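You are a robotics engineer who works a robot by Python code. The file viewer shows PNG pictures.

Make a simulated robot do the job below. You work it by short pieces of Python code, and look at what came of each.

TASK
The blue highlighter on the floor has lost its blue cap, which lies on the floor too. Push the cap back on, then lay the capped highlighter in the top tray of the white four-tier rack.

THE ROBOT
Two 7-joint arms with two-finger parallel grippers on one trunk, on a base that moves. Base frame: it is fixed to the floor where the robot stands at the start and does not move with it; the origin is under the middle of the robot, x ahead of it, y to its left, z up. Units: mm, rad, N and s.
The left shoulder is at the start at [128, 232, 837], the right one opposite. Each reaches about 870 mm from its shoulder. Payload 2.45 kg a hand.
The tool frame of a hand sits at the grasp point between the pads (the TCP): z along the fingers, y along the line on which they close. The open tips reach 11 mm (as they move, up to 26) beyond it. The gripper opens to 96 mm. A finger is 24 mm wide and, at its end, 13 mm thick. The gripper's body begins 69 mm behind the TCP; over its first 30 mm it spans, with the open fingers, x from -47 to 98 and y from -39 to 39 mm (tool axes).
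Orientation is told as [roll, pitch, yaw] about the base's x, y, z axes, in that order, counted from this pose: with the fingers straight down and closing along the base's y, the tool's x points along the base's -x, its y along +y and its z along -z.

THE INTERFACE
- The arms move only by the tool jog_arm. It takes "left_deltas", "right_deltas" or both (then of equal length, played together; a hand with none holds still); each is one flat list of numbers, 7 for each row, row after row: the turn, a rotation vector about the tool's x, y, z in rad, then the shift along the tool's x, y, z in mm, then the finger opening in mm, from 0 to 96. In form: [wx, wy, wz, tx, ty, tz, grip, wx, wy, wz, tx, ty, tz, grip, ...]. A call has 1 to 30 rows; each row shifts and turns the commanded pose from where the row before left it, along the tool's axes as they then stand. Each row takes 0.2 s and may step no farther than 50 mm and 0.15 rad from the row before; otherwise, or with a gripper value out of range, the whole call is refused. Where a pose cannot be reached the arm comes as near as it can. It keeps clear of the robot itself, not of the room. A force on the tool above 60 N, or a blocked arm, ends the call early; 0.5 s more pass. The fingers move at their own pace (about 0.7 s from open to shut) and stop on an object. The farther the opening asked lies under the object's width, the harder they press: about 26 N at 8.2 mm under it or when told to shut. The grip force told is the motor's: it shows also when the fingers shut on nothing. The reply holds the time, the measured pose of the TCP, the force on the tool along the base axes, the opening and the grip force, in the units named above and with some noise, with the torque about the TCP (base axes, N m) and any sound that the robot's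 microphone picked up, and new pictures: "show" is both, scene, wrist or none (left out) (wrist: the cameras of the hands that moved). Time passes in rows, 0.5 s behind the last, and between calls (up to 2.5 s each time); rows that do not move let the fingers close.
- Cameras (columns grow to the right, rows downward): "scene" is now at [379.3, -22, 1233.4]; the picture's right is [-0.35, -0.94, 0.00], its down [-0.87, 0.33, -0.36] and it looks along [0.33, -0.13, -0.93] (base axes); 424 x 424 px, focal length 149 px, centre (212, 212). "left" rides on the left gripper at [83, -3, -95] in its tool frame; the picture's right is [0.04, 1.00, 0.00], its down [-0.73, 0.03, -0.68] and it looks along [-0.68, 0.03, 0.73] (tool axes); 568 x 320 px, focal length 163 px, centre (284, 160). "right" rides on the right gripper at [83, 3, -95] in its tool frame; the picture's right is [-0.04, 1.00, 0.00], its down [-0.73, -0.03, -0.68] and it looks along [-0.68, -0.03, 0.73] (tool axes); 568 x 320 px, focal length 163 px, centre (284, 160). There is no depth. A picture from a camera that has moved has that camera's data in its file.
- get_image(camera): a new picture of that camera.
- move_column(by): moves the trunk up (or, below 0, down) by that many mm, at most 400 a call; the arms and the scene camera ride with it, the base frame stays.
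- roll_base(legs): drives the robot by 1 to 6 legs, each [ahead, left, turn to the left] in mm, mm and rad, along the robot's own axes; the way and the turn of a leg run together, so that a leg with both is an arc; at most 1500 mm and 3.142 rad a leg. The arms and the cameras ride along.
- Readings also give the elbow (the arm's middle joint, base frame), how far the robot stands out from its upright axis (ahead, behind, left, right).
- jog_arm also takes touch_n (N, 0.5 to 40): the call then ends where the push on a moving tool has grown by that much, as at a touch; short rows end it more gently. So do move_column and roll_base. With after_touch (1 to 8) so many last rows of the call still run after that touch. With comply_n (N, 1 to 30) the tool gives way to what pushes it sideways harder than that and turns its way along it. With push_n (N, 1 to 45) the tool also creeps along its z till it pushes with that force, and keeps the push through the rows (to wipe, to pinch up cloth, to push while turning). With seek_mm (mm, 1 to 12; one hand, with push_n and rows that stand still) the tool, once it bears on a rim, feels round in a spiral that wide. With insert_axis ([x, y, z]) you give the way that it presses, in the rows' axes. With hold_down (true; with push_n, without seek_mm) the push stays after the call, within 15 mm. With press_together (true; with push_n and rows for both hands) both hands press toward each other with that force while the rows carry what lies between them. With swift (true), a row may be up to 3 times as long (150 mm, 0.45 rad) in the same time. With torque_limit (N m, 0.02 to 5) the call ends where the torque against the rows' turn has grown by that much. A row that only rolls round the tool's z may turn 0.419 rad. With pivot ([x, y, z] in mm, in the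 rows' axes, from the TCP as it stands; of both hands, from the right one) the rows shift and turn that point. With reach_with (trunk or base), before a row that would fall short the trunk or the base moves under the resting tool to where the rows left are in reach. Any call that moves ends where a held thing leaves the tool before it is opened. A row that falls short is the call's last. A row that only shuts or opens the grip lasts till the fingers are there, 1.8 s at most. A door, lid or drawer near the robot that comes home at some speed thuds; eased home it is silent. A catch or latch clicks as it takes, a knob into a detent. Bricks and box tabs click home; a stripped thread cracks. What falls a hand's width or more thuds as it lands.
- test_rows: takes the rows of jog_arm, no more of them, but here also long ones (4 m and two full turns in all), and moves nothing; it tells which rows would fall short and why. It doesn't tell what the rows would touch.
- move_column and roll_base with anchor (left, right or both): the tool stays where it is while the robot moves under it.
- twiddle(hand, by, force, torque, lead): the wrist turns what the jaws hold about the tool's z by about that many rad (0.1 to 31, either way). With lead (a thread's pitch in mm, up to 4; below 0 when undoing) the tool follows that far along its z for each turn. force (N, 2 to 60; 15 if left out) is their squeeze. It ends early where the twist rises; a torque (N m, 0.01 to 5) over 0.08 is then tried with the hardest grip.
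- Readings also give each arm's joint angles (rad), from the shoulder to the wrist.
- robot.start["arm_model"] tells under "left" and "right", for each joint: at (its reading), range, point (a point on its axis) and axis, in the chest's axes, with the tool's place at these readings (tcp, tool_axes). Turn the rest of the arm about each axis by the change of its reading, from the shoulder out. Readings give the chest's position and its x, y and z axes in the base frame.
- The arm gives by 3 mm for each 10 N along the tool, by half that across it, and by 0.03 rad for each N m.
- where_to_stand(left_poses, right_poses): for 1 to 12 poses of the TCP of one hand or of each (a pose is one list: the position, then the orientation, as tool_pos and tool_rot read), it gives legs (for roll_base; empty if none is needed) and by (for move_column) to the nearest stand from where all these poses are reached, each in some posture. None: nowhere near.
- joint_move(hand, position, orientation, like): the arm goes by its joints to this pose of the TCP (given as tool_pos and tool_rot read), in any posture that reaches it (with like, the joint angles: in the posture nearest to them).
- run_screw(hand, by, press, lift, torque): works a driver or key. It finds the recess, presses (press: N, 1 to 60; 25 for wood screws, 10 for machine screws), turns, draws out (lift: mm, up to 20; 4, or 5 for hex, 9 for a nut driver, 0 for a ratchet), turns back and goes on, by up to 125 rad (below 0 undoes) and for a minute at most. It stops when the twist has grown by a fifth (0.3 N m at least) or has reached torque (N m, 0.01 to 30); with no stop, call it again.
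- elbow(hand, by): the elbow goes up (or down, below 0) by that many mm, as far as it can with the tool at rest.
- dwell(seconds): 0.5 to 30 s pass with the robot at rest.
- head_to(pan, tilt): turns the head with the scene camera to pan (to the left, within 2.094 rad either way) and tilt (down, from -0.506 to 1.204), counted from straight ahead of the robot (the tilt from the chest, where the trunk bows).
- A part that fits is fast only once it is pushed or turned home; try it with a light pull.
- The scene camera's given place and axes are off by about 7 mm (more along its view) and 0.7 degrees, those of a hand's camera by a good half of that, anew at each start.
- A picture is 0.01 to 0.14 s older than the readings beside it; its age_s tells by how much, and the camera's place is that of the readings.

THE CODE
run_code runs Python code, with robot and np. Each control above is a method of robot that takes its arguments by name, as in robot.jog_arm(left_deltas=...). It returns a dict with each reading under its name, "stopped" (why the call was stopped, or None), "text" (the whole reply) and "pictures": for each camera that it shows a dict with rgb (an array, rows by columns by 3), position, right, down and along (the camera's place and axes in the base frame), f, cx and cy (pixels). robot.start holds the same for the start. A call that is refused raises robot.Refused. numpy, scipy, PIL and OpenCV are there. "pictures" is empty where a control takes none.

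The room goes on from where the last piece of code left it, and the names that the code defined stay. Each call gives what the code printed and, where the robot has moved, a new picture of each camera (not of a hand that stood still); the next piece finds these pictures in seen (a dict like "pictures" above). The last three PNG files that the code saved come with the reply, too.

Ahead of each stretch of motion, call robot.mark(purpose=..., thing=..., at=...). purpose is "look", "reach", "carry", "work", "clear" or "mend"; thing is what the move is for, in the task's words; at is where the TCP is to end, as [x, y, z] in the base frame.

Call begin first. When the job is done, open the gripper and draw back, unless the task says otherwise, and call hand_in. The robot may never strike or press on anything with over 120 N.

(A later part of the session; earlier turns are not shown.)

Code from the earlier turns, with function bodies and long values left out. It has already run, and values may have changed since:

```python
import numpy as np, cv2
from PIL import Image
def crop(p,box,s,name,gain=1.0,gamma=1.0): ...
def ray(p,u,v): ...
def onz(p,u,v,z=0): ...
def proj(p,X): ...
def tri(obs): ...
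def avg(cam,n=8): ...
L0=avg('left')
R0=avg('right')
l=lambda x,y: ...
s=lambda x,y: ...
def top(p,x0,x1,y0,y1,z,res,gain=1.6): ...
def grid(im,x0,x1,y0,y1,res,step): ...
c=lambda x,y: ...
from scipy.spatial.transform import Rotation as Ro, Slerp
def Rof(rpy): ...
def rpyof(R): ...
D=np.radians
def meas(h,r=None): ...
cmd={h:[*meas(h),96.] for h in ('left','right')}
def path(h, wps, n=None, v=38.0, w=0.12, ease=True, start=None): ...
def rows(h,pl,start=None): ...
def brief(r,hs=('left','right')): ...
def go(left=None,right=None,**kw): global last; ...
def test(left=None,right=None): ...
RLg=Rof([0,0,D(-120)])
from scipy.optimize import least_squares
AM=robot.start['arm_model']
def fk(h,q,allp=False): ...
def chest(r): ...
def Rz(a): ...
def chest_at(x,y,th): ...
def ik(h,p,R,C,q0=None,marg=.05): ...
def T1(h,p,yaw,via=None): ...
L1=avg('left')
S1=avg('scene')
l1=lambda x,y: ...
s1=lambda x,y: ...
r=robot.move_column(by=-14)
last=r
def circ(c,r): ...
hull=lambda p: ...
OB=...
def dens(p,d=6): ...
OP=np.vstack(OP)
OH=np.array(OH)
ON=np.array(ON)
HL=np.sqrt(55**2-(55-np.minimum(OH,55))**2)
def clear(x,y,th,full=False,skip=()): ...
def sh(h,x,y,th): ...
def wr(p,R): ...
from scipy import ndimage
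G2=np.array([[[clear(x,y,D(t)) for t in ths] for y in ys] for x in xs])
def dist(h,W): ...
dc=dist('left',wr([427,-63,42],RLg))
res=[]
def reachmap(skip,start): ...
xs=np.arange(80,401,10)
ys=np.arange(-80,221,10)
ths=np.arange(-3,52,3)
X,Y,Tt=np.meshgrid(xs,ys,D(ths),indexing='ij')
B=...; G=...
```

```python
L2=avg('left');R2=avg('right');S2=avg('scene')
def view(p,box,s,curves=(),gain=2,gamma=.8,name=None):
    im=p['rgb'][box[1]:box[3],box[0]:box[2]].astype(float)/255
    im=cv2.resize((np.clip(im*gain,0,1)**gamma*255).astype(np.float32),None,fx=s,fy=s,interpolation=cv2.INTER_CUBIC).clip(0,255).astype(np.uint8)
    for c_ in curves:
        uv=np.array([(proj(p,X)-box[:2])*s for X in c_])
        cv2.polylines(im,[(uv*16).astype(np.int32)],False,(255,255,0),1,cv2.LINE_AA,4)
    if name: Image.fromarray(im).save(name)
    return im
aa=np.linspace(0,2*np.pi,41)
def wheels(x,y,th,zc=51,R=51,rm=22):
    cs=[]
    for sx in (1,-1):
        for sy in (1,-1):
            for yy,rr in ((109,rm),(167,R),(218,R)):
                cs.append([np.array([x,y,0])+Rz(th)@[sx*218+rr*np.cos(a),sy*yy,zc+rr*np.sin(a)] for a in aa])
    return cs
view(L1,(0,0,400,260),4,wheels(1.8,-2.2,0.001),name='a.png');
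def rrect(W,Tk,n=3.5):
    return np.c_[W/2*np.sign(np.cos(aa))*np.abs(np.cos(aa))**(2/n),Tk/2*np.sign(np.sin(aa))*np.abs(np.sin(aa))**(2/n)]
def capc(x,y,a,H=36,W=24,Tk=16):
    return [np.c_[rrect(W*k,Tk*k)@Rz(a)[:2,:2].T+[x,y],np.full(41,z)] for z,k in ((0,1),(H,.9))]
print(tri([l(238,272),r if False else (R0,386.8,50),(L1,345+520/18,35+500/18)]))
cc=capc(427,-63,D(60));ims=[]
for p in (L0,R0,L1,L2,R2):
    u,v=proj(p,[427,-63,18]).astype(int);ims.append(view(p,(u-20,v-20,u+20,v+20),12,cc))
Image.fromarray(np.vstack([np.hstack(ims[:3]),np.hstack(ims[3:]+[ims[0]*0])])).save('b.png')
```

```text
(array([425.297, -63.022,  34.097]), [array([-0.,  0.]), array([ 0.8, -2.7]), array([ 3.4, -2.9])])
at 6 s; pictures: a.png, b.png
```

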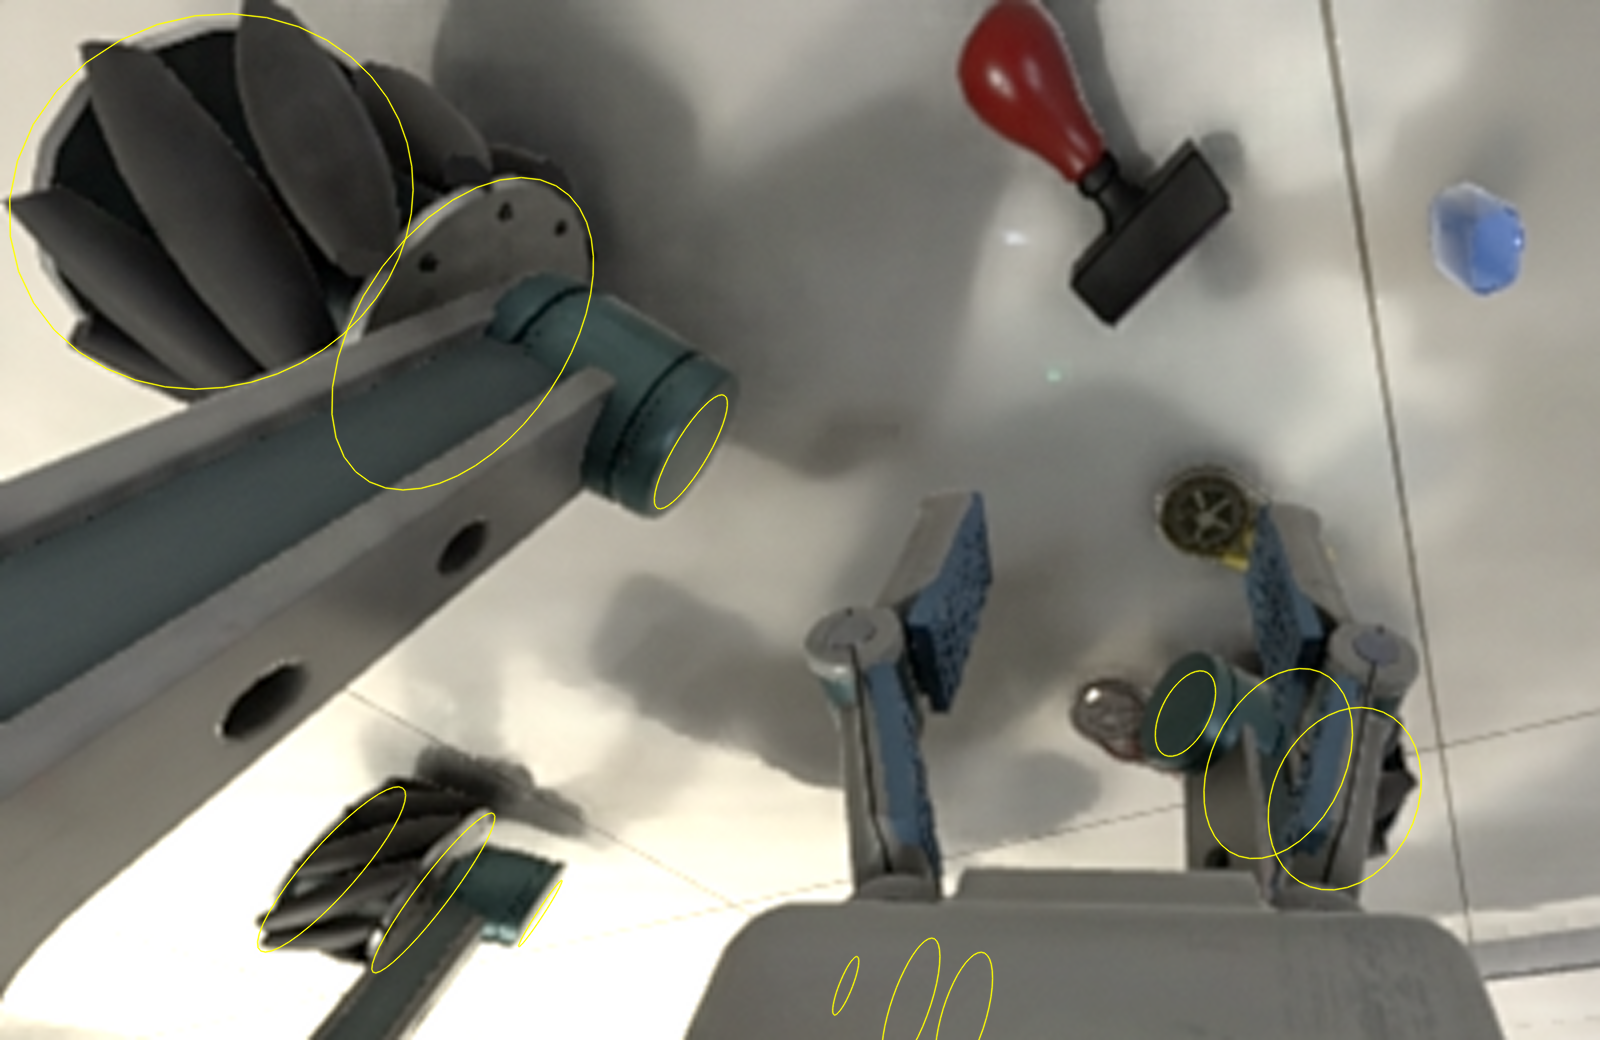

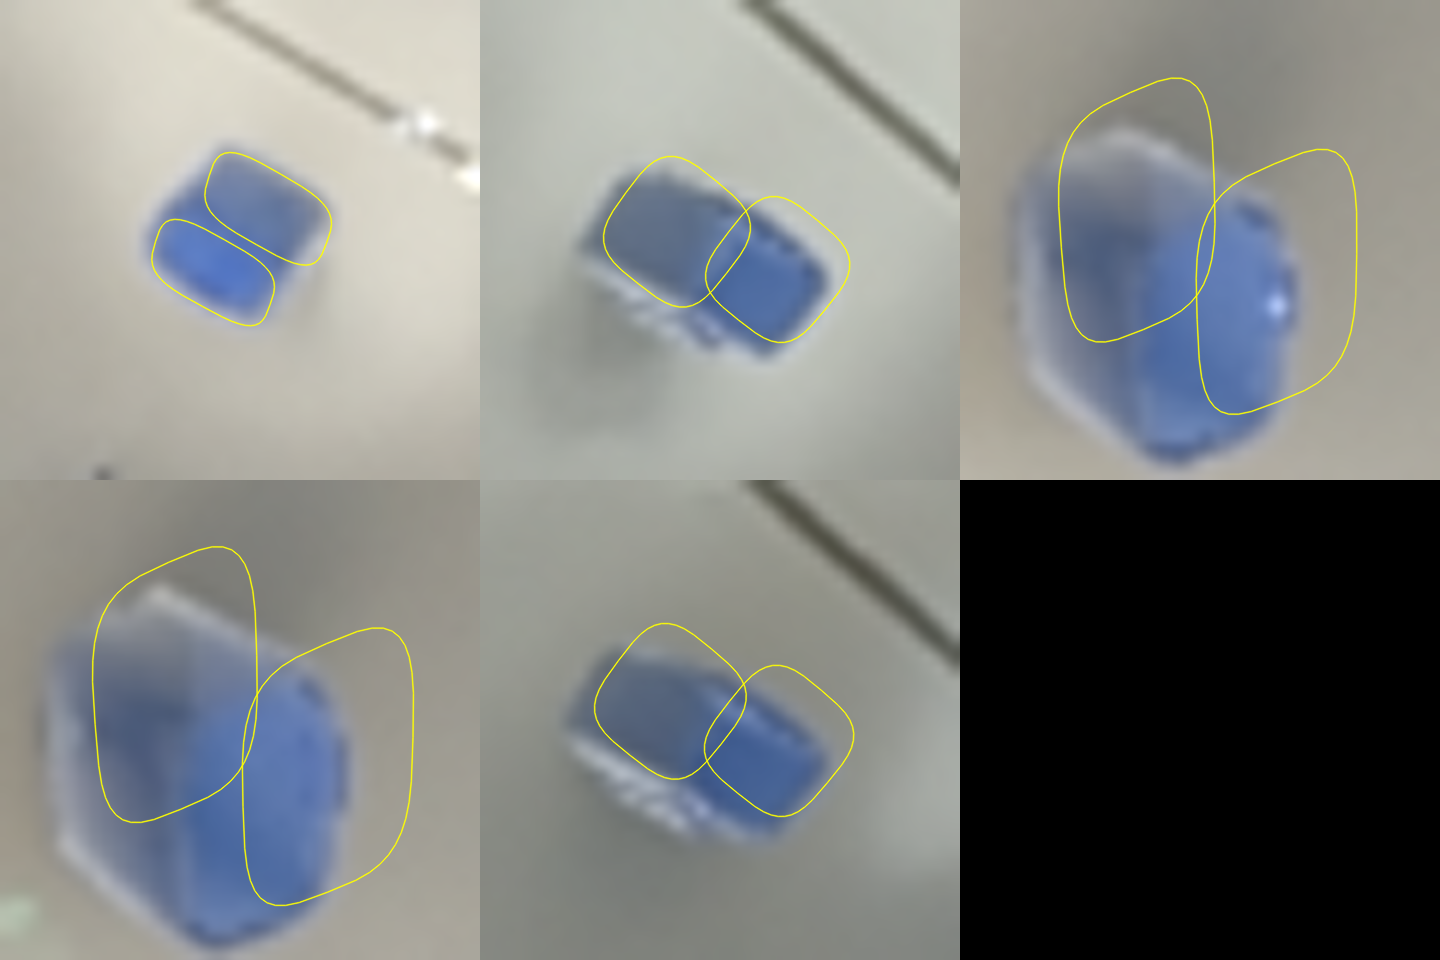

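```python
CAL={k:np.zeros(6) for k in ('left','right','scene')}
IM={}
def reg(n,p,cam): p['cam']=cam;IM[n]=p
for n,p,cam in (('L0',L0,'left'),('L1',L1,'left'),('L2',L2,'left'),('R0',R0,'right'),('R2',R2,'right'),('S1',S1,'scene'),('S2',S2,'scene')): reg(n,p,cam)
def cal(p,c_=None):
    c_=CAL[p['cam']] if c_ is None else c_
    R=np.c_[p['right'],p['down'],p['along']];u,_,vt=np.linalg.svd(R);R=u@vt
    q=dict(p);q['position']=p['position']+R@c_[:3];R=R@cv2.Rodrigues(np.array(c_[3:],float))[0]
    q['right'],q['down'],q['along']=R.T;return q
def projN(p,X):
    d=np.asarray(X,float)-p['position'];z=d@p['along']
    return np.c_[p['cx']+p['f']*(d@p['right'])/z,p['cy']+p['f']*(d@p['down'])/z],z
def samp(g,uv): return ndimage.map_coordinates(g,[uv[...,1]-.5,uv[...,0]-.5],order=3,mode='nearest')
def tl(tp,ax,k):
    e=np.array([np.cos(tp[2]),np.sin(tp[2]),0]);n=np.array([-e[1],e[0],0]);o=np.array([tp[0],tp[1],0])
    return (o+n*k*tp[3],e) if ax==0 else (o+e*k*tp[4],n)
TP=np.array([542,203,D(-29.5),600,600])
def ridges(p,tp,W=5):
    q=cal(p);g=p['rgb'].mean(2);out=[]
    for ax,k in ((0,0),(0,-1),(1,0),(1,1),(1,-1)):
        o,e=tl(tp,ax,k);t=np.arange(-900,900,8.);X=o+t[:,None]*e
        uv,z=projN(q,X);uv2,_=projN(q,X+e)
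        ok=(z>30)&(uv[:,0]>8)&(uv[:,0]<g.shape[1]-8)&(uv[:,1]>8)&(uv[:,1]<g.shape[0]-8)&(np.linalg.norm(X-q['position'],axis=1)<3*q['position'][2])
        if not ok.any(): continue
        uv=uv[ok];d=uv2[ok]-uv;d/=np.linalg.norm(d,axis=1)[:,None];nn=np.c_[-d[:,1],d[:,0]]
        ss=np.arange(-W-2,W+2.01,.125)
        pr=np.mean([samp(g,uv[:,None]+ss[None,:,None]*nn[:,None]+a*d[:,None]) for a in (-2,-1,0,1,2)],0)
        rs=(pr[:,:-32]+pr[:,32:])/2-pr[:,16:-16];j=rs.argmax(1);i=np.arange(len(j))
        lo,hi=pr[i,j],pr[i,j+32]
        good=(rs[i,j]>.05*lo)&(abs(lo-hi)<.06*lo)&(lo>35)&(j>0)&(j<rs.shape[1]-1)
        if good.sum()>8: out.append((ax,k,(uv+ss[j+16][:,None]*nn)[good]))
    return out
def lres(q,tp,ax,k,uv):
    o,e=tl(tp,ax,k);n=np.cross(o-q['position'],e);n=np.array([n@q['right'],n@q['down'],n@q['along']])
    return ((uv[:,0]-q['cx'])*n[0]+(uv[:,1]-q['cy'])*n[1]+q['f']*n[2])/np.hypot(n[0],n[1])
CN=['left','right','scene'];EXTRA=[]
def BA(W=5):
    global TP
    RD={n:ridges(p,TP,W) for n,p in IM.items()}
    def f(x):
        o=[];cs={c_:x[6*i:6*i+6] for i,c_ in enumerate(CN)}
        for c_ in CN: o.append(cs[c_]/(np.array([2.5,2.5,3.5,.005,.005,.005])*(1.8 if c_=='scene' else 1)))
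        for n,p in IM.items():
            q=cal(p,cs[p['cam']])
            for ax,k,uv in RD[n]:
                e=lres(q,x[18:23],ax,k,uv);o.append(np.sign(e)*np.sqrt(np.log1p((e/.6)**2))*.6/.35*np.sqrt(2/len(uv)))
        for g in EXTRA: o.append(g(cs))
        return np.concatenate(o)
    s_=least_squares(f,np.r_[np.concatenate([CAL[c_] for c_ in CN]),TP],x_scale=np.r_[[1,1,1,.003,.003,.003]*3,1,1,.003,1,1])
    sd=np.sqrt(np.diag(np.linalg.pinv(s_.jac.T@s_.jac)))
    for i,c_ in enumerate(CN): CAL[c_]=s_.x[6*i:6*i+6];print(c_,CAL[c_],sd[6*i:6*i+6])
    TP=s_.x[18:];print(TP,s_.cost)
    for n,p in IM.items(): print(n,[(ax,k,len(uv),round(float(np.median(lres(cal(p),TP,ax,k,uv))),2),round(float(np.median(abs(lres(cal(p),TP,ax,k,uv)))),2)) for ax,k,uv in RD[n]])
BA(6);BA(2.5)
print([robot.get_image(camera='left')['pictures']['left']['position'] if 'pictures' in robot.get_image(camera='left') else robot.get_image(camera='left')['position'] for i in range(3)])
```

```text
left [ 2.66   1.489 -6.515 -0.001 -0.001 -0.004] [1.423 1.304 1.336 0.003 0.003 0.003]
right [ 0.162 -1.936 -2.972 -0.     0.003  0.001] [1.508 1.551 1.3   0.002 0.003 0.003]
scene [1.239 0.624 6.581 0.003 0.001 0.   ] [3.478 3.74  4.326 0.003 0.003 0.003]
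[547.67  209.286  -0.52  595.292 595.827] 14.537413810037604
L0 [(0, 0, 93, 0.04, 0.05), (0, -1, 26, -0.05, 0.09), (1, 0, 90, 0.05, 0.06), (1, 1, 51, -0.1, 0.11)]
L1 [(0, -1, 54, 0.13, 0.13), (1, 0, 64, -0.06, 0.06), (1, -1, 19, -0.1, 0.1)]
L2 [(0, -1, 49, -0.03, 0.03), (1, 0, 66, 0.01, 0.03), (1, -1, 15, 0.08, 0.08)]
R0 [(0, 0, 51, 0.15, 0.16), (0, -1, 49, 0.13, 0.13), (1, 0, 112, -0.13, 0.13), (1, 1, 108, -0.13, 0.13)]
R2 [(0, 0, 49, -0.09, 0.11), (0, -1, 45, -0.17, 0.17), (1, 0, 97, 0.14, 0.14), (1, 1, 108, 0.14, 0.14)]
S1 [(0, 0, 85, -0.08, 0.1), (0, -1, 44, 0.06, 0.09), (1, 0, 123, -0.01, 0.06), (1, 1, 138, 0.02, 0.09), (1, -1, 93, -0.05, 0.08)]
S2 [(0, 0, 86, -0.06, 0.08), (0, -1, 46, -0.01, 0.15), (1, 0, 109, 0.02, 0.05), (1, 1, 130, 0.02, 0.07), (1, -1, 92, -0.01, 0.06)]
left [ 2.459  1.489 -6.647 -0.001 -0.001 -0.004] [1.219 1.236 1.202 0.002 0.003 0.003]
right [ 0.15  -1.972 -2.92  -0.     0.003  0.001] [1.433 1.496 1.298 0.002 0.003 0.003]
scene [ 1.188  0.606  6.806  0.003  0.001 -0.   ] [3.451 3.714 4.207 0.003 0.003 0.003]
[547.536 209.164  -0.52  595.089 595.708] 9.94693597498382
L0 [(0, 0, 97, 0.01, 0.01), (0, -1, 80, -0.03, 0.05), (1, 0, 101, 0.02, 0.02), (1, 1, 52, -0.13, 0.13)]
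L1 [(0, -1, 73, 0.12, 0.12), (1, 0, 65, 0.0, 0.0), (1, -1, 21, -0.13, 0.13)]
L2 [(0, -1, 55, -0.03, 0.09), (1, 0, 71, 0.0, 0.0), (1, -1, 16, 0.12, 0.12)]
R0 [(0, 0, 52, 0.11, 0.11), (0, -1, 64, 0.11, 0.11), (1, 0, 116, -0.12, 0.12), (1, 1, 110, -0.13, 0.13)]
R2 [(0, 0, 43, -0.14, 0.14), (0, -1, 65, -0.14, 0.14), (1, 0, 101, 0.13, 0.13), (1, 1, 107, 0.12, 0.12)]
S1 [(0, 0, 87, -0.12, 0.12), (0, -1, 46, 0.07, 0.13), (1, 0, 133, -0.0, 0.01), (1, 1, 134, 0.01, 0.13), (1, -1, 94, -0.0, 0.0)]
S2 [(0, 0, 92, -0.06, 0.12), (0, -1, 44, 0.0, 0.12), (1, 0, 108, 0.0, 0.01), (1, 1, 127, 0.0, 0.02), (1, -1, 98, -0.0, 0.0)]
[array([395.3,  50. , 241.3]), array([395.3,  50. , 241.3]), array([395.3,  50. , 241.3])]
at 6 s; pictures: none, as the robot has not moved
```

```python
cL0,cL1,cL2,cR0,cR2,cS1,cS2=[cal(p) for p in (L0,L1,L2,R0,R2,S1,S2)]
Xc,e=tri([(cL0,*l(238,272)[1:]),(cR0,386.8,50),(cL1,345+520/18,35+500/18)]);print(Xc,e)
cc=capc(Xc[0],Xc[1],D(60),H=35,W=25,Tk=16);ims=[]
for p in (cL0,cR0,cL1,cL2,cR2):
    u,v=proj(p,[Xc[0],Xc[1],18]).astype(int);ims.append(view(p,(u-20,v-20,u+20,v+20),12,cc))
Image.fromarray(np.vstack([np.hstack(ims[:3]),np.hstack(ims[3:]+[ims[0]*0])])).save('a.png')
b=(250.,620.,-200.,310.)
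Image.fromarray(np.vstack([np.hstack([grid(top(p,*b,14,.7,2),*b,.7,50) for p in pp]) for pp in ((cL0,cL1),(cR0,cS1))])).save('b.png')
b=(-300.,350.,-650.,0.)
Image.fromarray(np.hstack([grid(top(p,*b,20,.9,2.2),*b,.9,50) for p in (cS1,cS2)])).save('c.png')
```

```text
[424.811 -62.813  37.744] [array([0.1, 0.5]), array([-0. , -0.4]), array([-0.4,  0.2])]
at 6 s; pictures: a.png, b.png, c.png
```

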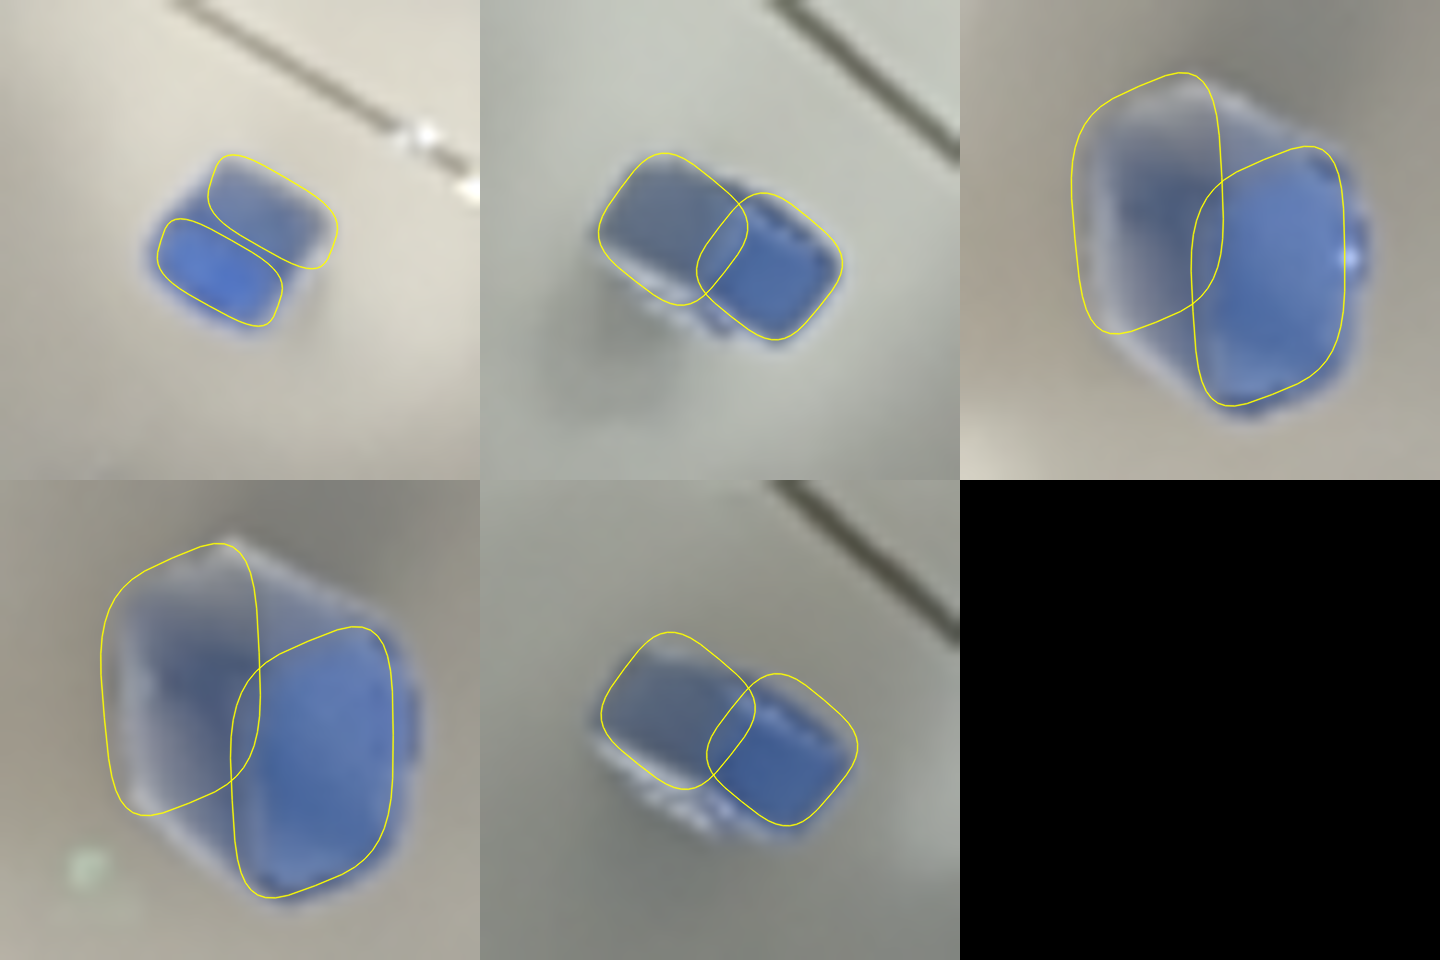

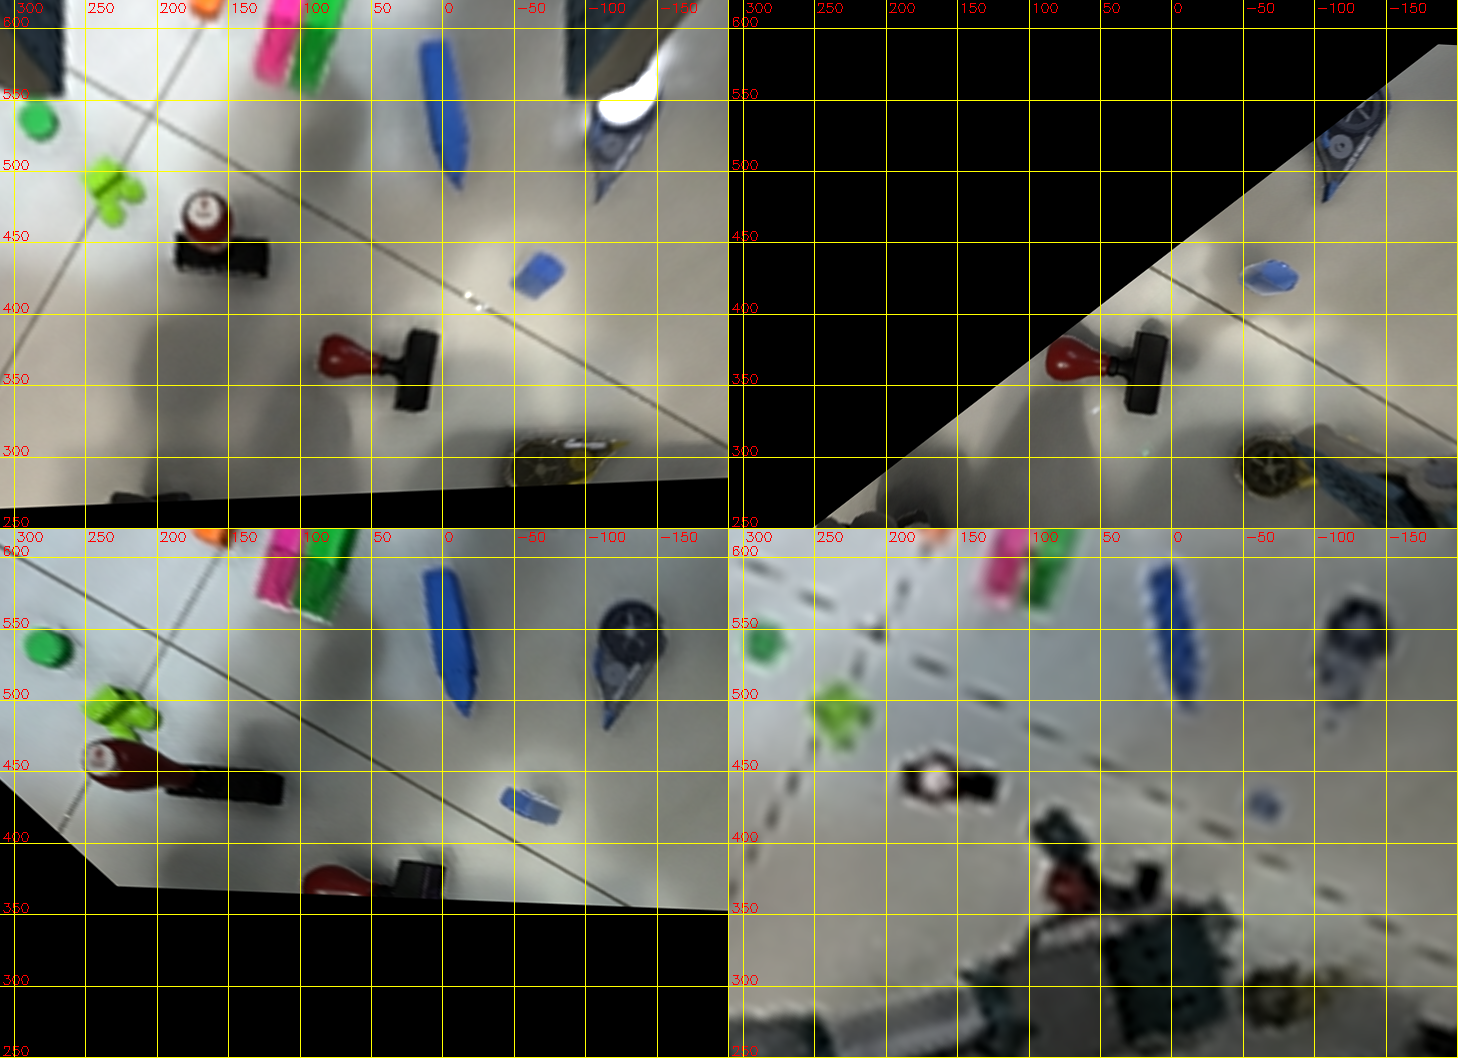

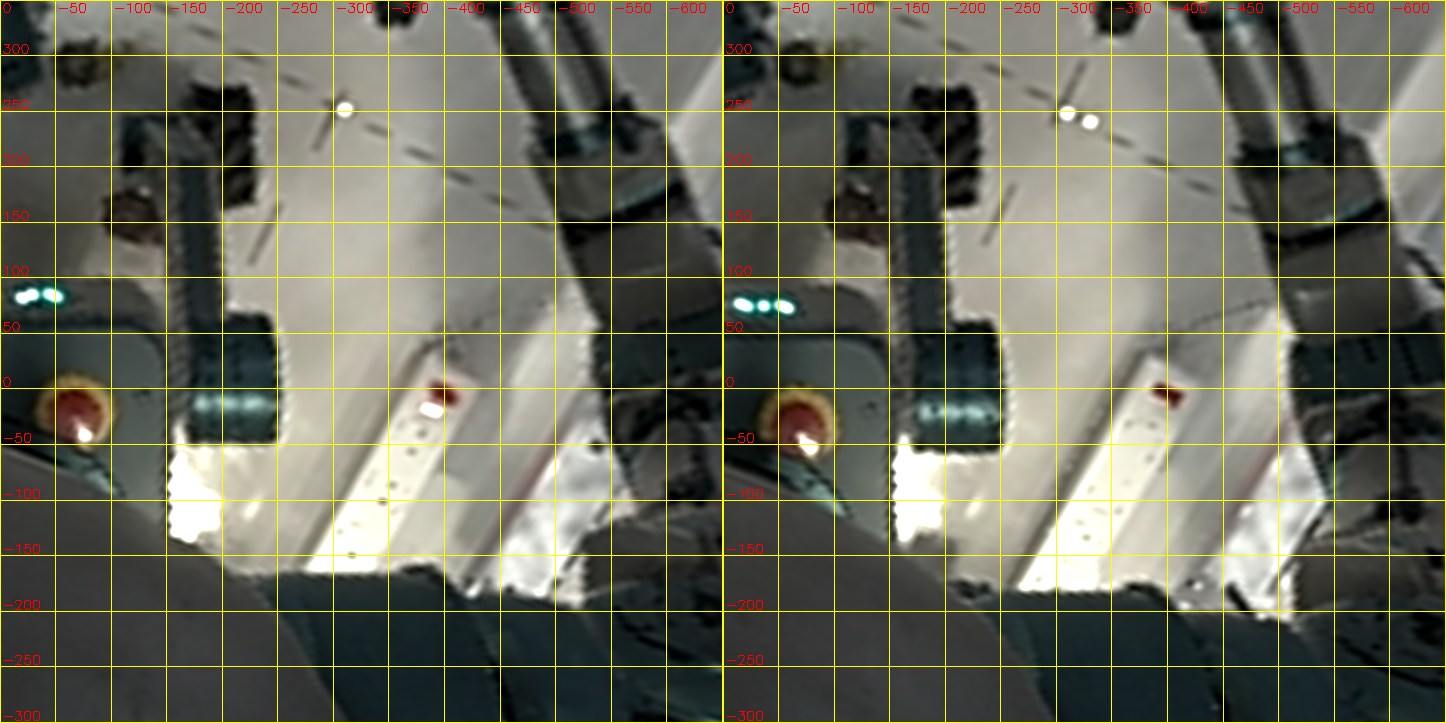

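```python
OB.update(yel=(circ((293,-67),23)+[(310,-131),(300,-125)],16),blu=(circ((545,-131),25)+[(477,-107),(520,-100)],16),
  st1=([(331,8),(388,2),(390,22),(333,33)],28),knob=(circ((369,72),15.5)+[(363,30)],30),st2=([(425,120),(456,120),(459,187),(428,187)],30),knob2=(circ((442,154),16),80),cap=(circ((424.5,-63),12),38),
  hl=([(555,80),(670,53),(682,100),(565,132)],25),org=([(605,155),(770,115),(775,150),(612,178)],25))
def build():
    global OP,OH,ON,HL
    OP=[];OH=[];ON=[]
    for k,(p,h) in OB.items():
        q=dens(hull(p),4);OP.append(q);OH+=[h]*len(q);ON+=[k]*len(q)
    OP=np.vstack(OP);OH=np.array(OH);ON=np.array(ON);HL=np.sqrt(53**2-(53-np.minimum(OH,53))**2)
build()
def clear(x,y,th,full=False,skip=()):
    c_,s_=np.cos(th),np.sin(th)
    q=(OP-[x,y])@np.array([[c_,-s_],[s_,c_]]);a=np.abs(q)
    d=np.hypot(np.maximum(np.abs(a[:,0]-218)-HL,0),np.maximum(np.abs(a[:,1]-193)-30,0))
    m=np.hypot(np.maximum(np.abs(a[:,0]-218)-np.where(OH>35,29,22),0),np.maximum(np.abs(a[:,1]-137)-29,0))
    d=np.where(OH>19,np.minimum(d,m),d)
    for s_ in skip: d=np.where(ON==s_,999,d)
    if full: return {k:int(d[ON==k].min()) for k in OB if d[ON==k].min()<70}
    return d.min()
def capR(roll,pit): # lean the hand toward azimuth 150 (roll) and 60 (pit)
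    u=np.array([np.cos(D(60)),np.sin(D(60)),0]);v=np.array([-u[1],u[0],0])
    return (Ro.from_rotvec(-u*D(roll))*Ro.from_rotvec(v*D(pit))).as_matrix()@RLg
cand=[(x,y,th) for th in range(-2,21,1) for x in range(80,201,5) for y in range(-60,11,5)]
cl=np.array([clear(x,y,D(t)) for x,y,t in cand]);SL=np.array([sh('left',x,y,D(t)) for x,y,t in cand])
for roll,pit in ((0,0),(0,10),(4,10),(20,0)):
    R=capR(roll,pit);p=np.array([424.5,-63,28])-R[:,2]*17
    d=np.linalg.norm(SL-wr(p,R),axis=1);print(roll,pit,R[:,2])
    for i in np.argsort(-np.where(d<658,cl,-1))[:3]:
        x,y,t=cand[i];print('  ',cand[i],d[i].round(),clear(x,y,D(t),True),ik('left',p,R,chest_at(x,y,D(t)),q0=last['left_joint angles'],marg=.02))
```

```text
0 0 [ 0.  0. -1.]
   (165, -30, 9) 658.0 {'yel': 66, 'blu': 55, 'st2': 25, 'cap': 23, 'strip': 30, 'knob': 23, 'knob2': 23} (array([ 0.754, -0.299, -1.376,  0.395,  0.159, -0.725, -0.987]), np.float64(0.0))
   (165, -35, 10) 658.0 {'yel': 69, 'blu': 54, 'st2': 28, 'cap': 23, 'strip': 25, 'knob': 22, 'knob2': 26} (array([ 0.753, -0.294, -1.378,  0.404,  0.159, -0.729, -1.002]), np.float64(0.0))
   (170, -35, 10) 656.0 {'blu': 50, 'st2': 23, 'cap': 24, 'strip': 27, 'knob': 21, 'knob2': 22} (array([ 0.742, -0.278, -1.38 ,  0.437,  0.145, -0.743, -0.99 ]), np.float64(0.0))
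0 10 [-0.087 -0.15  -0.985]
   (140, -5, 3) 658.0 {'yel': 32, 'st2': 30, 'cap': 37, 'strip': 50, 'knob': 27, 'knob2': 27} (array([ 0.803, -0.249, -1.213,  0.404,  0.43 , -0.647, -1.255]), np.float64(0.0))
   (140, -10, 4) 658.0 {'yel': 35, 'st2': 33, 'cap': 36, 'strip': 43, 'knob': 26, 'knob2': 30} (array([ 0.803, -0.249, -1.216,  0.404,  0.432, -0.65 , -1.272]), np.float64(0.0))
   (150, -10, 5) 657.0 {'yel': 42, 'st2': 26, 'cap': 26, 'strip': 47, 'knob': 29, 'knob2': 26} (array([ 0.785, -0.246, -1.233,  0.426,  0.409, -0.657, -1.253]), np.float64(0.0))
4 10 [-0.027 -0.185 -0.982]
   (140, -5, 4) 653.0 {'yel': 31, 'st2': 33, 'cap': 33, 'strip': 48, 'knob': 31, 'knob2': 32} (array([ 0.772, -0.2  , -1.244,  0.501,  0.359, -0.614, -1.194]), np.float64(0.0))
   (135, -10, 5) 655.0 {'yel': 31, 'st2': 41, 'cap': 35, 'strip': 39, 'knob': 31, 'knob2': 39} (array([ 0.783, -0.213, -1.242,  0.473,  0.381, -0.608, -1.231]), np.float64(0.0))
   (130, -15, 6) 656.0 {'yel': 31, 'st2': 50, 'cap': 38, 'strip': 31, 'knob': 31, 'knob2': 47} (array([ 0.796, -0.228, -1.238,  0.441,  0.403, -0.599, -1.271]), np.float64(0.0))
20 0 [ 0.296 -0.171 -0.94 ]
   (80, 0, -2) 651.0 {'yel': 40, 'st1': 67, 'strip': 36, 'knob': 37, 'knob2': 69} (array([ 0.755, -0.142, -1.279,  0.545, -0.275, -0.5  , -0.538]), np.float64(0.0))
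   (85, 0, -1) 652.0 {'yel': 35, 'strip': 36, 'knob': 37, 'knob2': 67} (array([ 0.752, -0.154, -1.295,  0.533, -0.283, -0.497, -0.533]), np.float64(0.0))
   (80, 5, -2) 653.0 {'yel': 35, 'strip': 40, 'knob': 40, 'knob2': 69} (array([ 0.765, -0.164, -1.296,  0.511, -0.276, -0.491, -0.518]), np.float64(0.0))
at 6 s; pictures: none, as the robot has not moved
```

```python
def Vm(a): return np.eye(2) if abs(a)<1e-6 else np.array([[np.sin(a),np.cos(a)-1],[1-np.cos(a),np.sin(a)]])/a
def leg(a,b):
    dth=b[2]-a[2];d=Rz(a[2])[:2,:2].T@(np.array(b[:2])-a[:2]);return [*map(float,np.linalg.solve(Vm(dth),d)),float(dth)]
def along(a,lg,n=20): return [(*(np.array(a[:2])+Rz(a[2])[:2,:2]@Vm(lg[2]*t)@np.array(lg[:2])*t),a[2]+lg[2]*t) for t in np.linspace(0,1,n+1)]
def pathclear(a,lg,skip=()):
    o={}
    for q in along(a,lg):
        for k,v in clear(*q,True,skip).items(): o[k]=min(v,o.get(k,99))
    return o
a0=np.array([1.9,-2.2,.003])
for A in [(150,-17,D(6)),(155,-20,D(7)),(145,-13,D(5))]:
    lg=leg(a0,A);print(A,lg,pathclear(a0,lg))
    for pit in (0,6,10):
        R=capR(0,pit);p=np.array([424.5,-63,28])-R[:,2]*17
        Q=Rz(a0[2]-A[2]);pp=Q@(p-[A[0],A[1],0])+[a0[0],a0[1],0]
        print(np.linalg.norm(sh('left',*A)-wr(p,R)).round(1),end=' ');T1('left',pp,Q@R)
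```

```text
(150, -17, np.float64(0.10471975511965978)) [147.15193254811, -22.76114203869392, 0.10171975511965978] {'yel': 31, 'red': 31, 'strip': 4, 'knob': 26, 'st2': 30, 'cap': 27, 'knob2': 28}
661.8 left [270.31  -75.836  45.   ] 5 every row is in reach
657.3 left [271.35  -74.395  44.907] 5 every row is in reach
656.0 left [272.038 -73.443  44.742] 5 every row is in reach
(155, -20, np.float64(0.12217304763960307)) [151.77673225941368, -27.357077809783945, 0.11917304763960307] {'yel': 31, 'red': 31, 'strip': 3, 'knob': 27, 'cap': 24, 'knob2': 27, 'st2': 28, 'blu': 64}
661.1 left [264.376 -76.936  45.   ] 5 every row is in reach
656.6 left [265.441 -75.514  44.907] 5 every row is in reach
655.3 left [266.146 -74.573  44.742] 5 every row is in reach
(145, -13, np.float64(0.08726646259971647)) [142.50916353432729, -17.25047836591293, 0.08426646259971647] {'yel': 30, 'red': 31, 'strip': 6, 'knob': 27, 'st2': 31, 'cap': 31, 'knob2': 29}
662.9 left [276.2   -75.547  45.   ] 5 every row is in reach
658.4 left [277.215 -74.089  44.907] 5 every row is in reach
657.0 left [277.886 -73.124  44.742] 5 every row is in reach
at 6 s; pictures: scene
```

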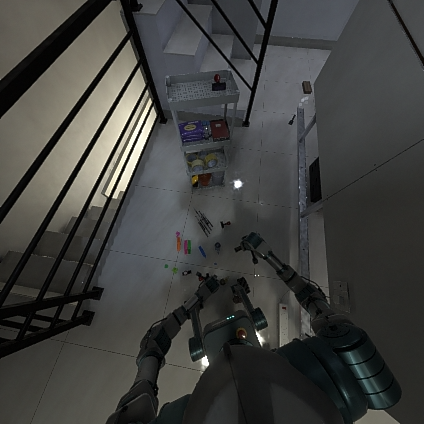

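```python
l1_=[60.,0.,0.];m=np.array(along(a0,l1_)[-1]);l2_=leg(m,(148,-16,D(5.5)))
print(pathclear(a0,l1_),pathclear(m,l2_),l2_)
robot.mark(purpose='reach',thing='blue cap',at=[475,17,146])
r=robot.roll_base(legs=[l1_,l2_]);last=r;print(r['text'])
L3=avg('left');R3=avg('right');S3=avg('scene');reg('L3',L3,'left');reg('R3',R3,'right');reg('S3',S3,'scene')
crop(L3,(0,0,568,320),3,'a.png',2.2,0.75);crop(R3,(0,0,568,320),3,'b.png',2.2,0.75)
```

```text
{'yel': 33, 'red': 31, 'strip': 18, 'knob': 60} {'yel': 32, 'strip': 20, 'knob': 25, 'knob2': 27, 'st2': 30, 'cap': 30} [85.33388762898137, -18.229372887515293, 0.09299310885968812]
time_s: 7.9
left_tool_pos: [469.9, 17.5, 145.9]
left_tool_rot: [-0.002, -0.004, -2.44]
left_wrist_force: [0.0, -0.2, 0.0]
left_moment: [0.05, -0.01, 0.02]
left_gripper_width: 59.9
left_grip_force: 0.1
left_joint angles: [0.834, 0.195, -1.344, 1.337, 0.302, -1.216, -1.3]
left_elbow: [339.5, 276.2, 489.6]
right_tool_pos: [613.6, -227.0, 287.2]
right_tool_rot: [0.002, 0.005, 0.093]
right_wrist_force: [0.7, 0.0, -0.3]
right_moment: [0.0, -0.03, -0.01]
right_gripper_width: 95.9
right_grip_force: 0.0
right_joint angles: [0.552, 0.443, -0.335, 1.827, 0.401, -1.627, 0.408]
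right_elbow: [325.4, -370.1, 506.5]
trunk travel left (down, up): [0.0, 567.0]
robot x, y, heading: [142.8, -11.6, 0.09]
stands out: [511.0, 309.0, 342.0, 446.0]
chest position: [263.7, -4.1, 832.1]
chest axes: [[0.8248, 0.0766, -0.5602], [-0.0916, 0.9958, 0.0013], [0.558, 0.0502, 0.8283]]
head pan, tilt: [-0.36, 1.201]
at 8 s; pictures: scene, right, left, a.png, b.png
```

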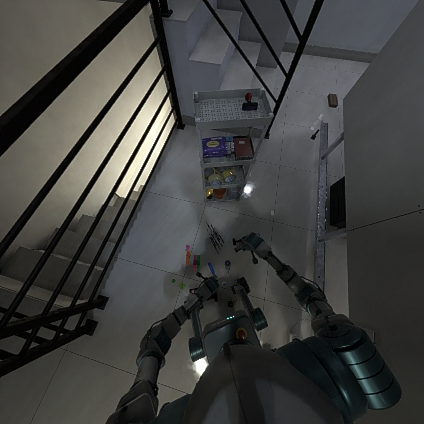

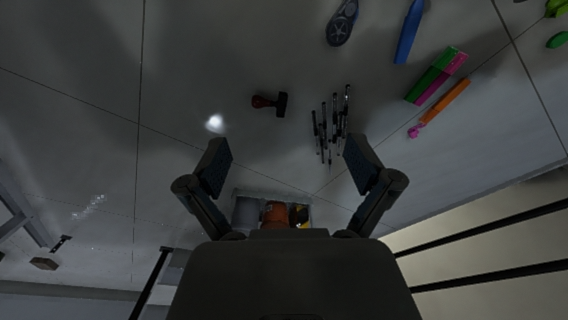

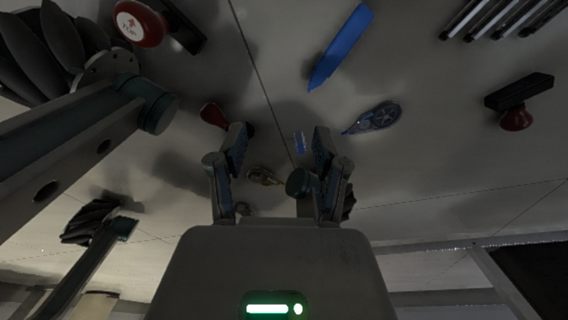

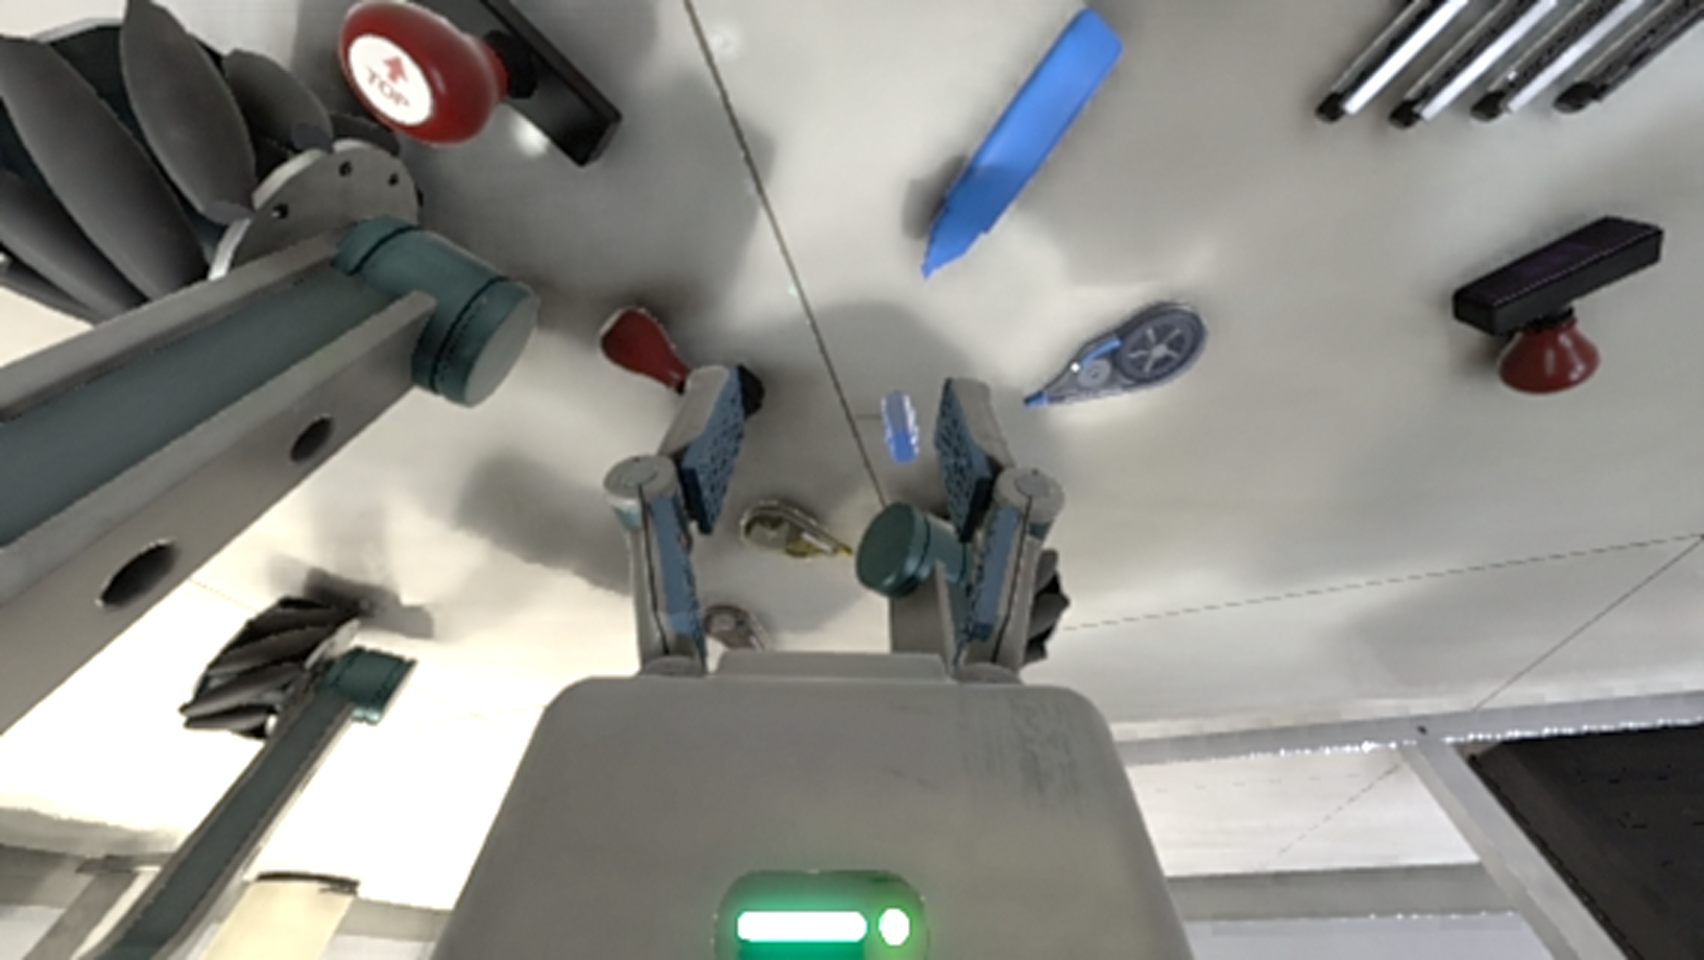

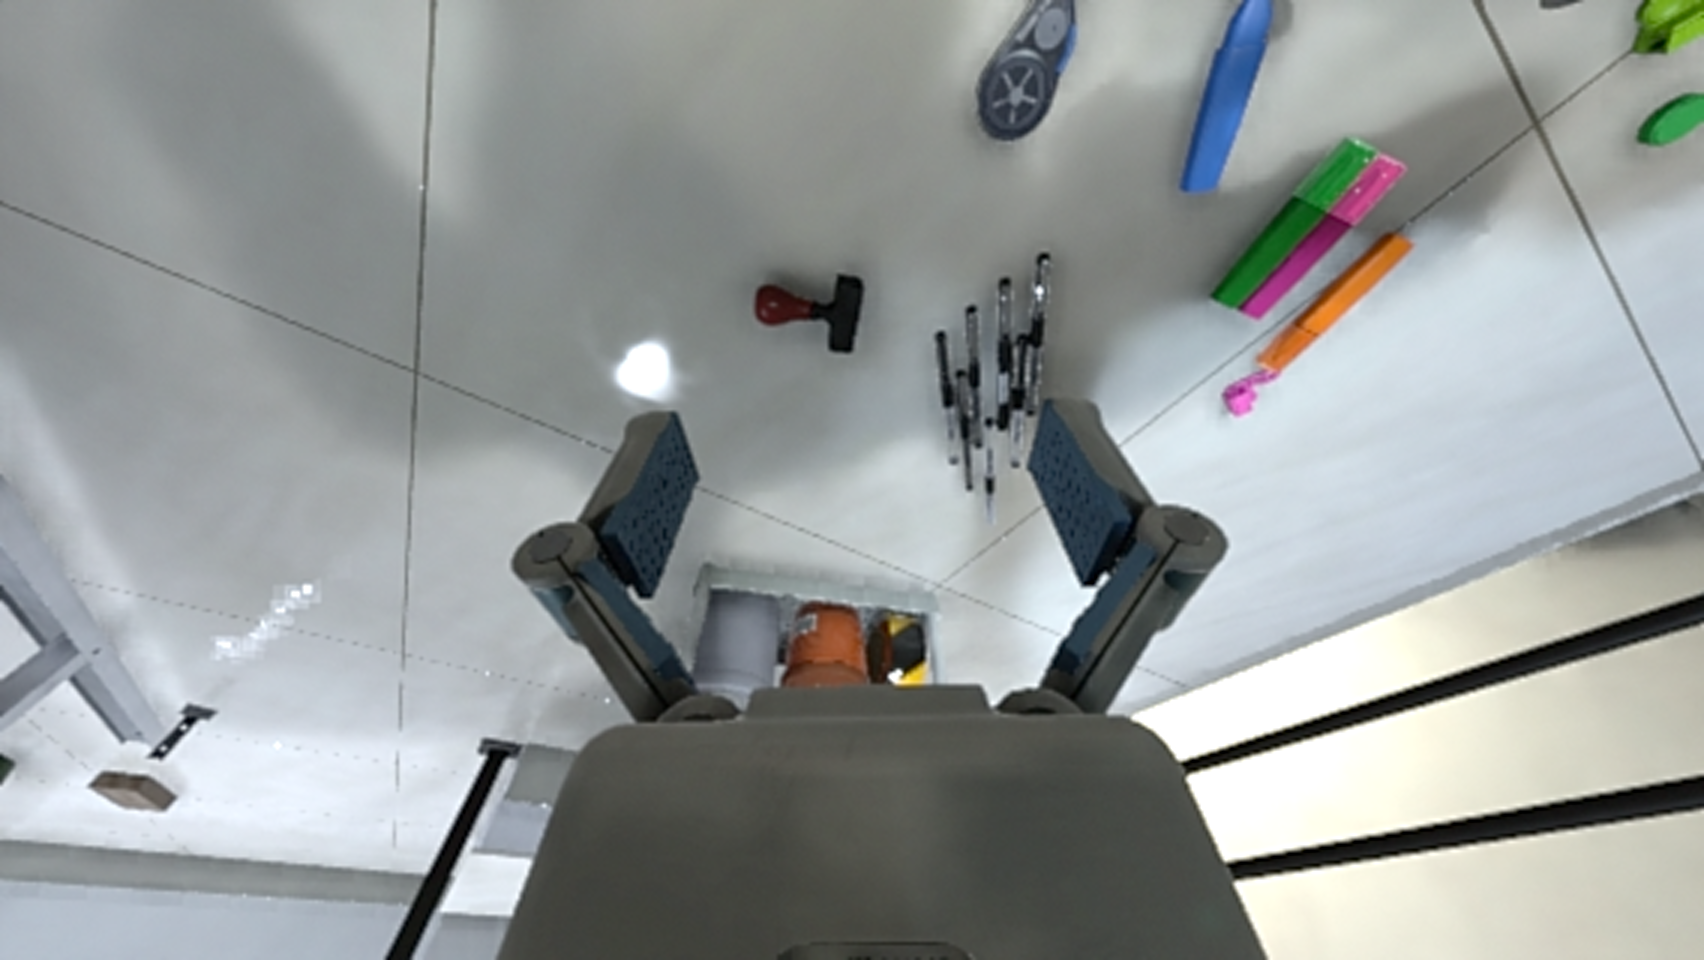

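```python
cmd['left'][:2]=meas('left');cmd['right'][:2]=meas('right')
for n in ('L3','R3','S3'):
    print(n,[(ax,k,len(uv),round(float(np.median(lres(cal(IM[n]),TP,ax,k,uv))),2)) for ax,k,uv in ridges(IM[n],TP,5)])
cL3=cal(L3)
cc=capc(424.5,-63,D(60),H=38,W=25,Tk=15)
u,v=proj(cL3,[424.5,-63,18]).astype(int)
Image.fromarray(np.hstack([view(cL3,(u-15,v-20,u+15,v+20),22,cc),view(cL3,(u-15,v-20,u+15,v+20),22)])).save('a.png')
view(cL3,(290,0,390,100),10,name='b.png');view(cal(R3),(385,0,480,130),9,name='c.png')
C=chest(last);shl=C[0]+C[1]@np.array(AM['left']['point'][1]);print(shl,sh('left',*last['robot x, y, heading']))
for pit in (0,6,10):
    R=capR(0,pit);p=np.array([424.5,-63,28])-R[:,2]*17
    print(np.linalg.norm(shl-wr(p,R)));test(left=path('left',[(p-R[:,2]*45,R,44),(p,R,44)]))
```

```text
L3 [(0, -1, 40, -0.37), (1, 0, 20, 0.13)]
R3 [(0, 0, 40, -0.37), (0, -1, 68, -0.38), (1, 0, 53, -0.0), (1, 1, 118, 0.0)]
S3 [(0, 0, 55, -0.13), (0, -1, 82, -0.0), (1, 0, 91, 0.13), (1, 1, 139, 0.12), (1, -1, 84, 0.13)]
[254.539 229.255 823.031] [252.916 231.28  822.   ]
663.9524201704008
every row is in reach
659.4859497224066
every row is in reach
658.1632237573285
every row is in reach
at 8 s; pictures: scene, a.png, b.png, c.png
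```

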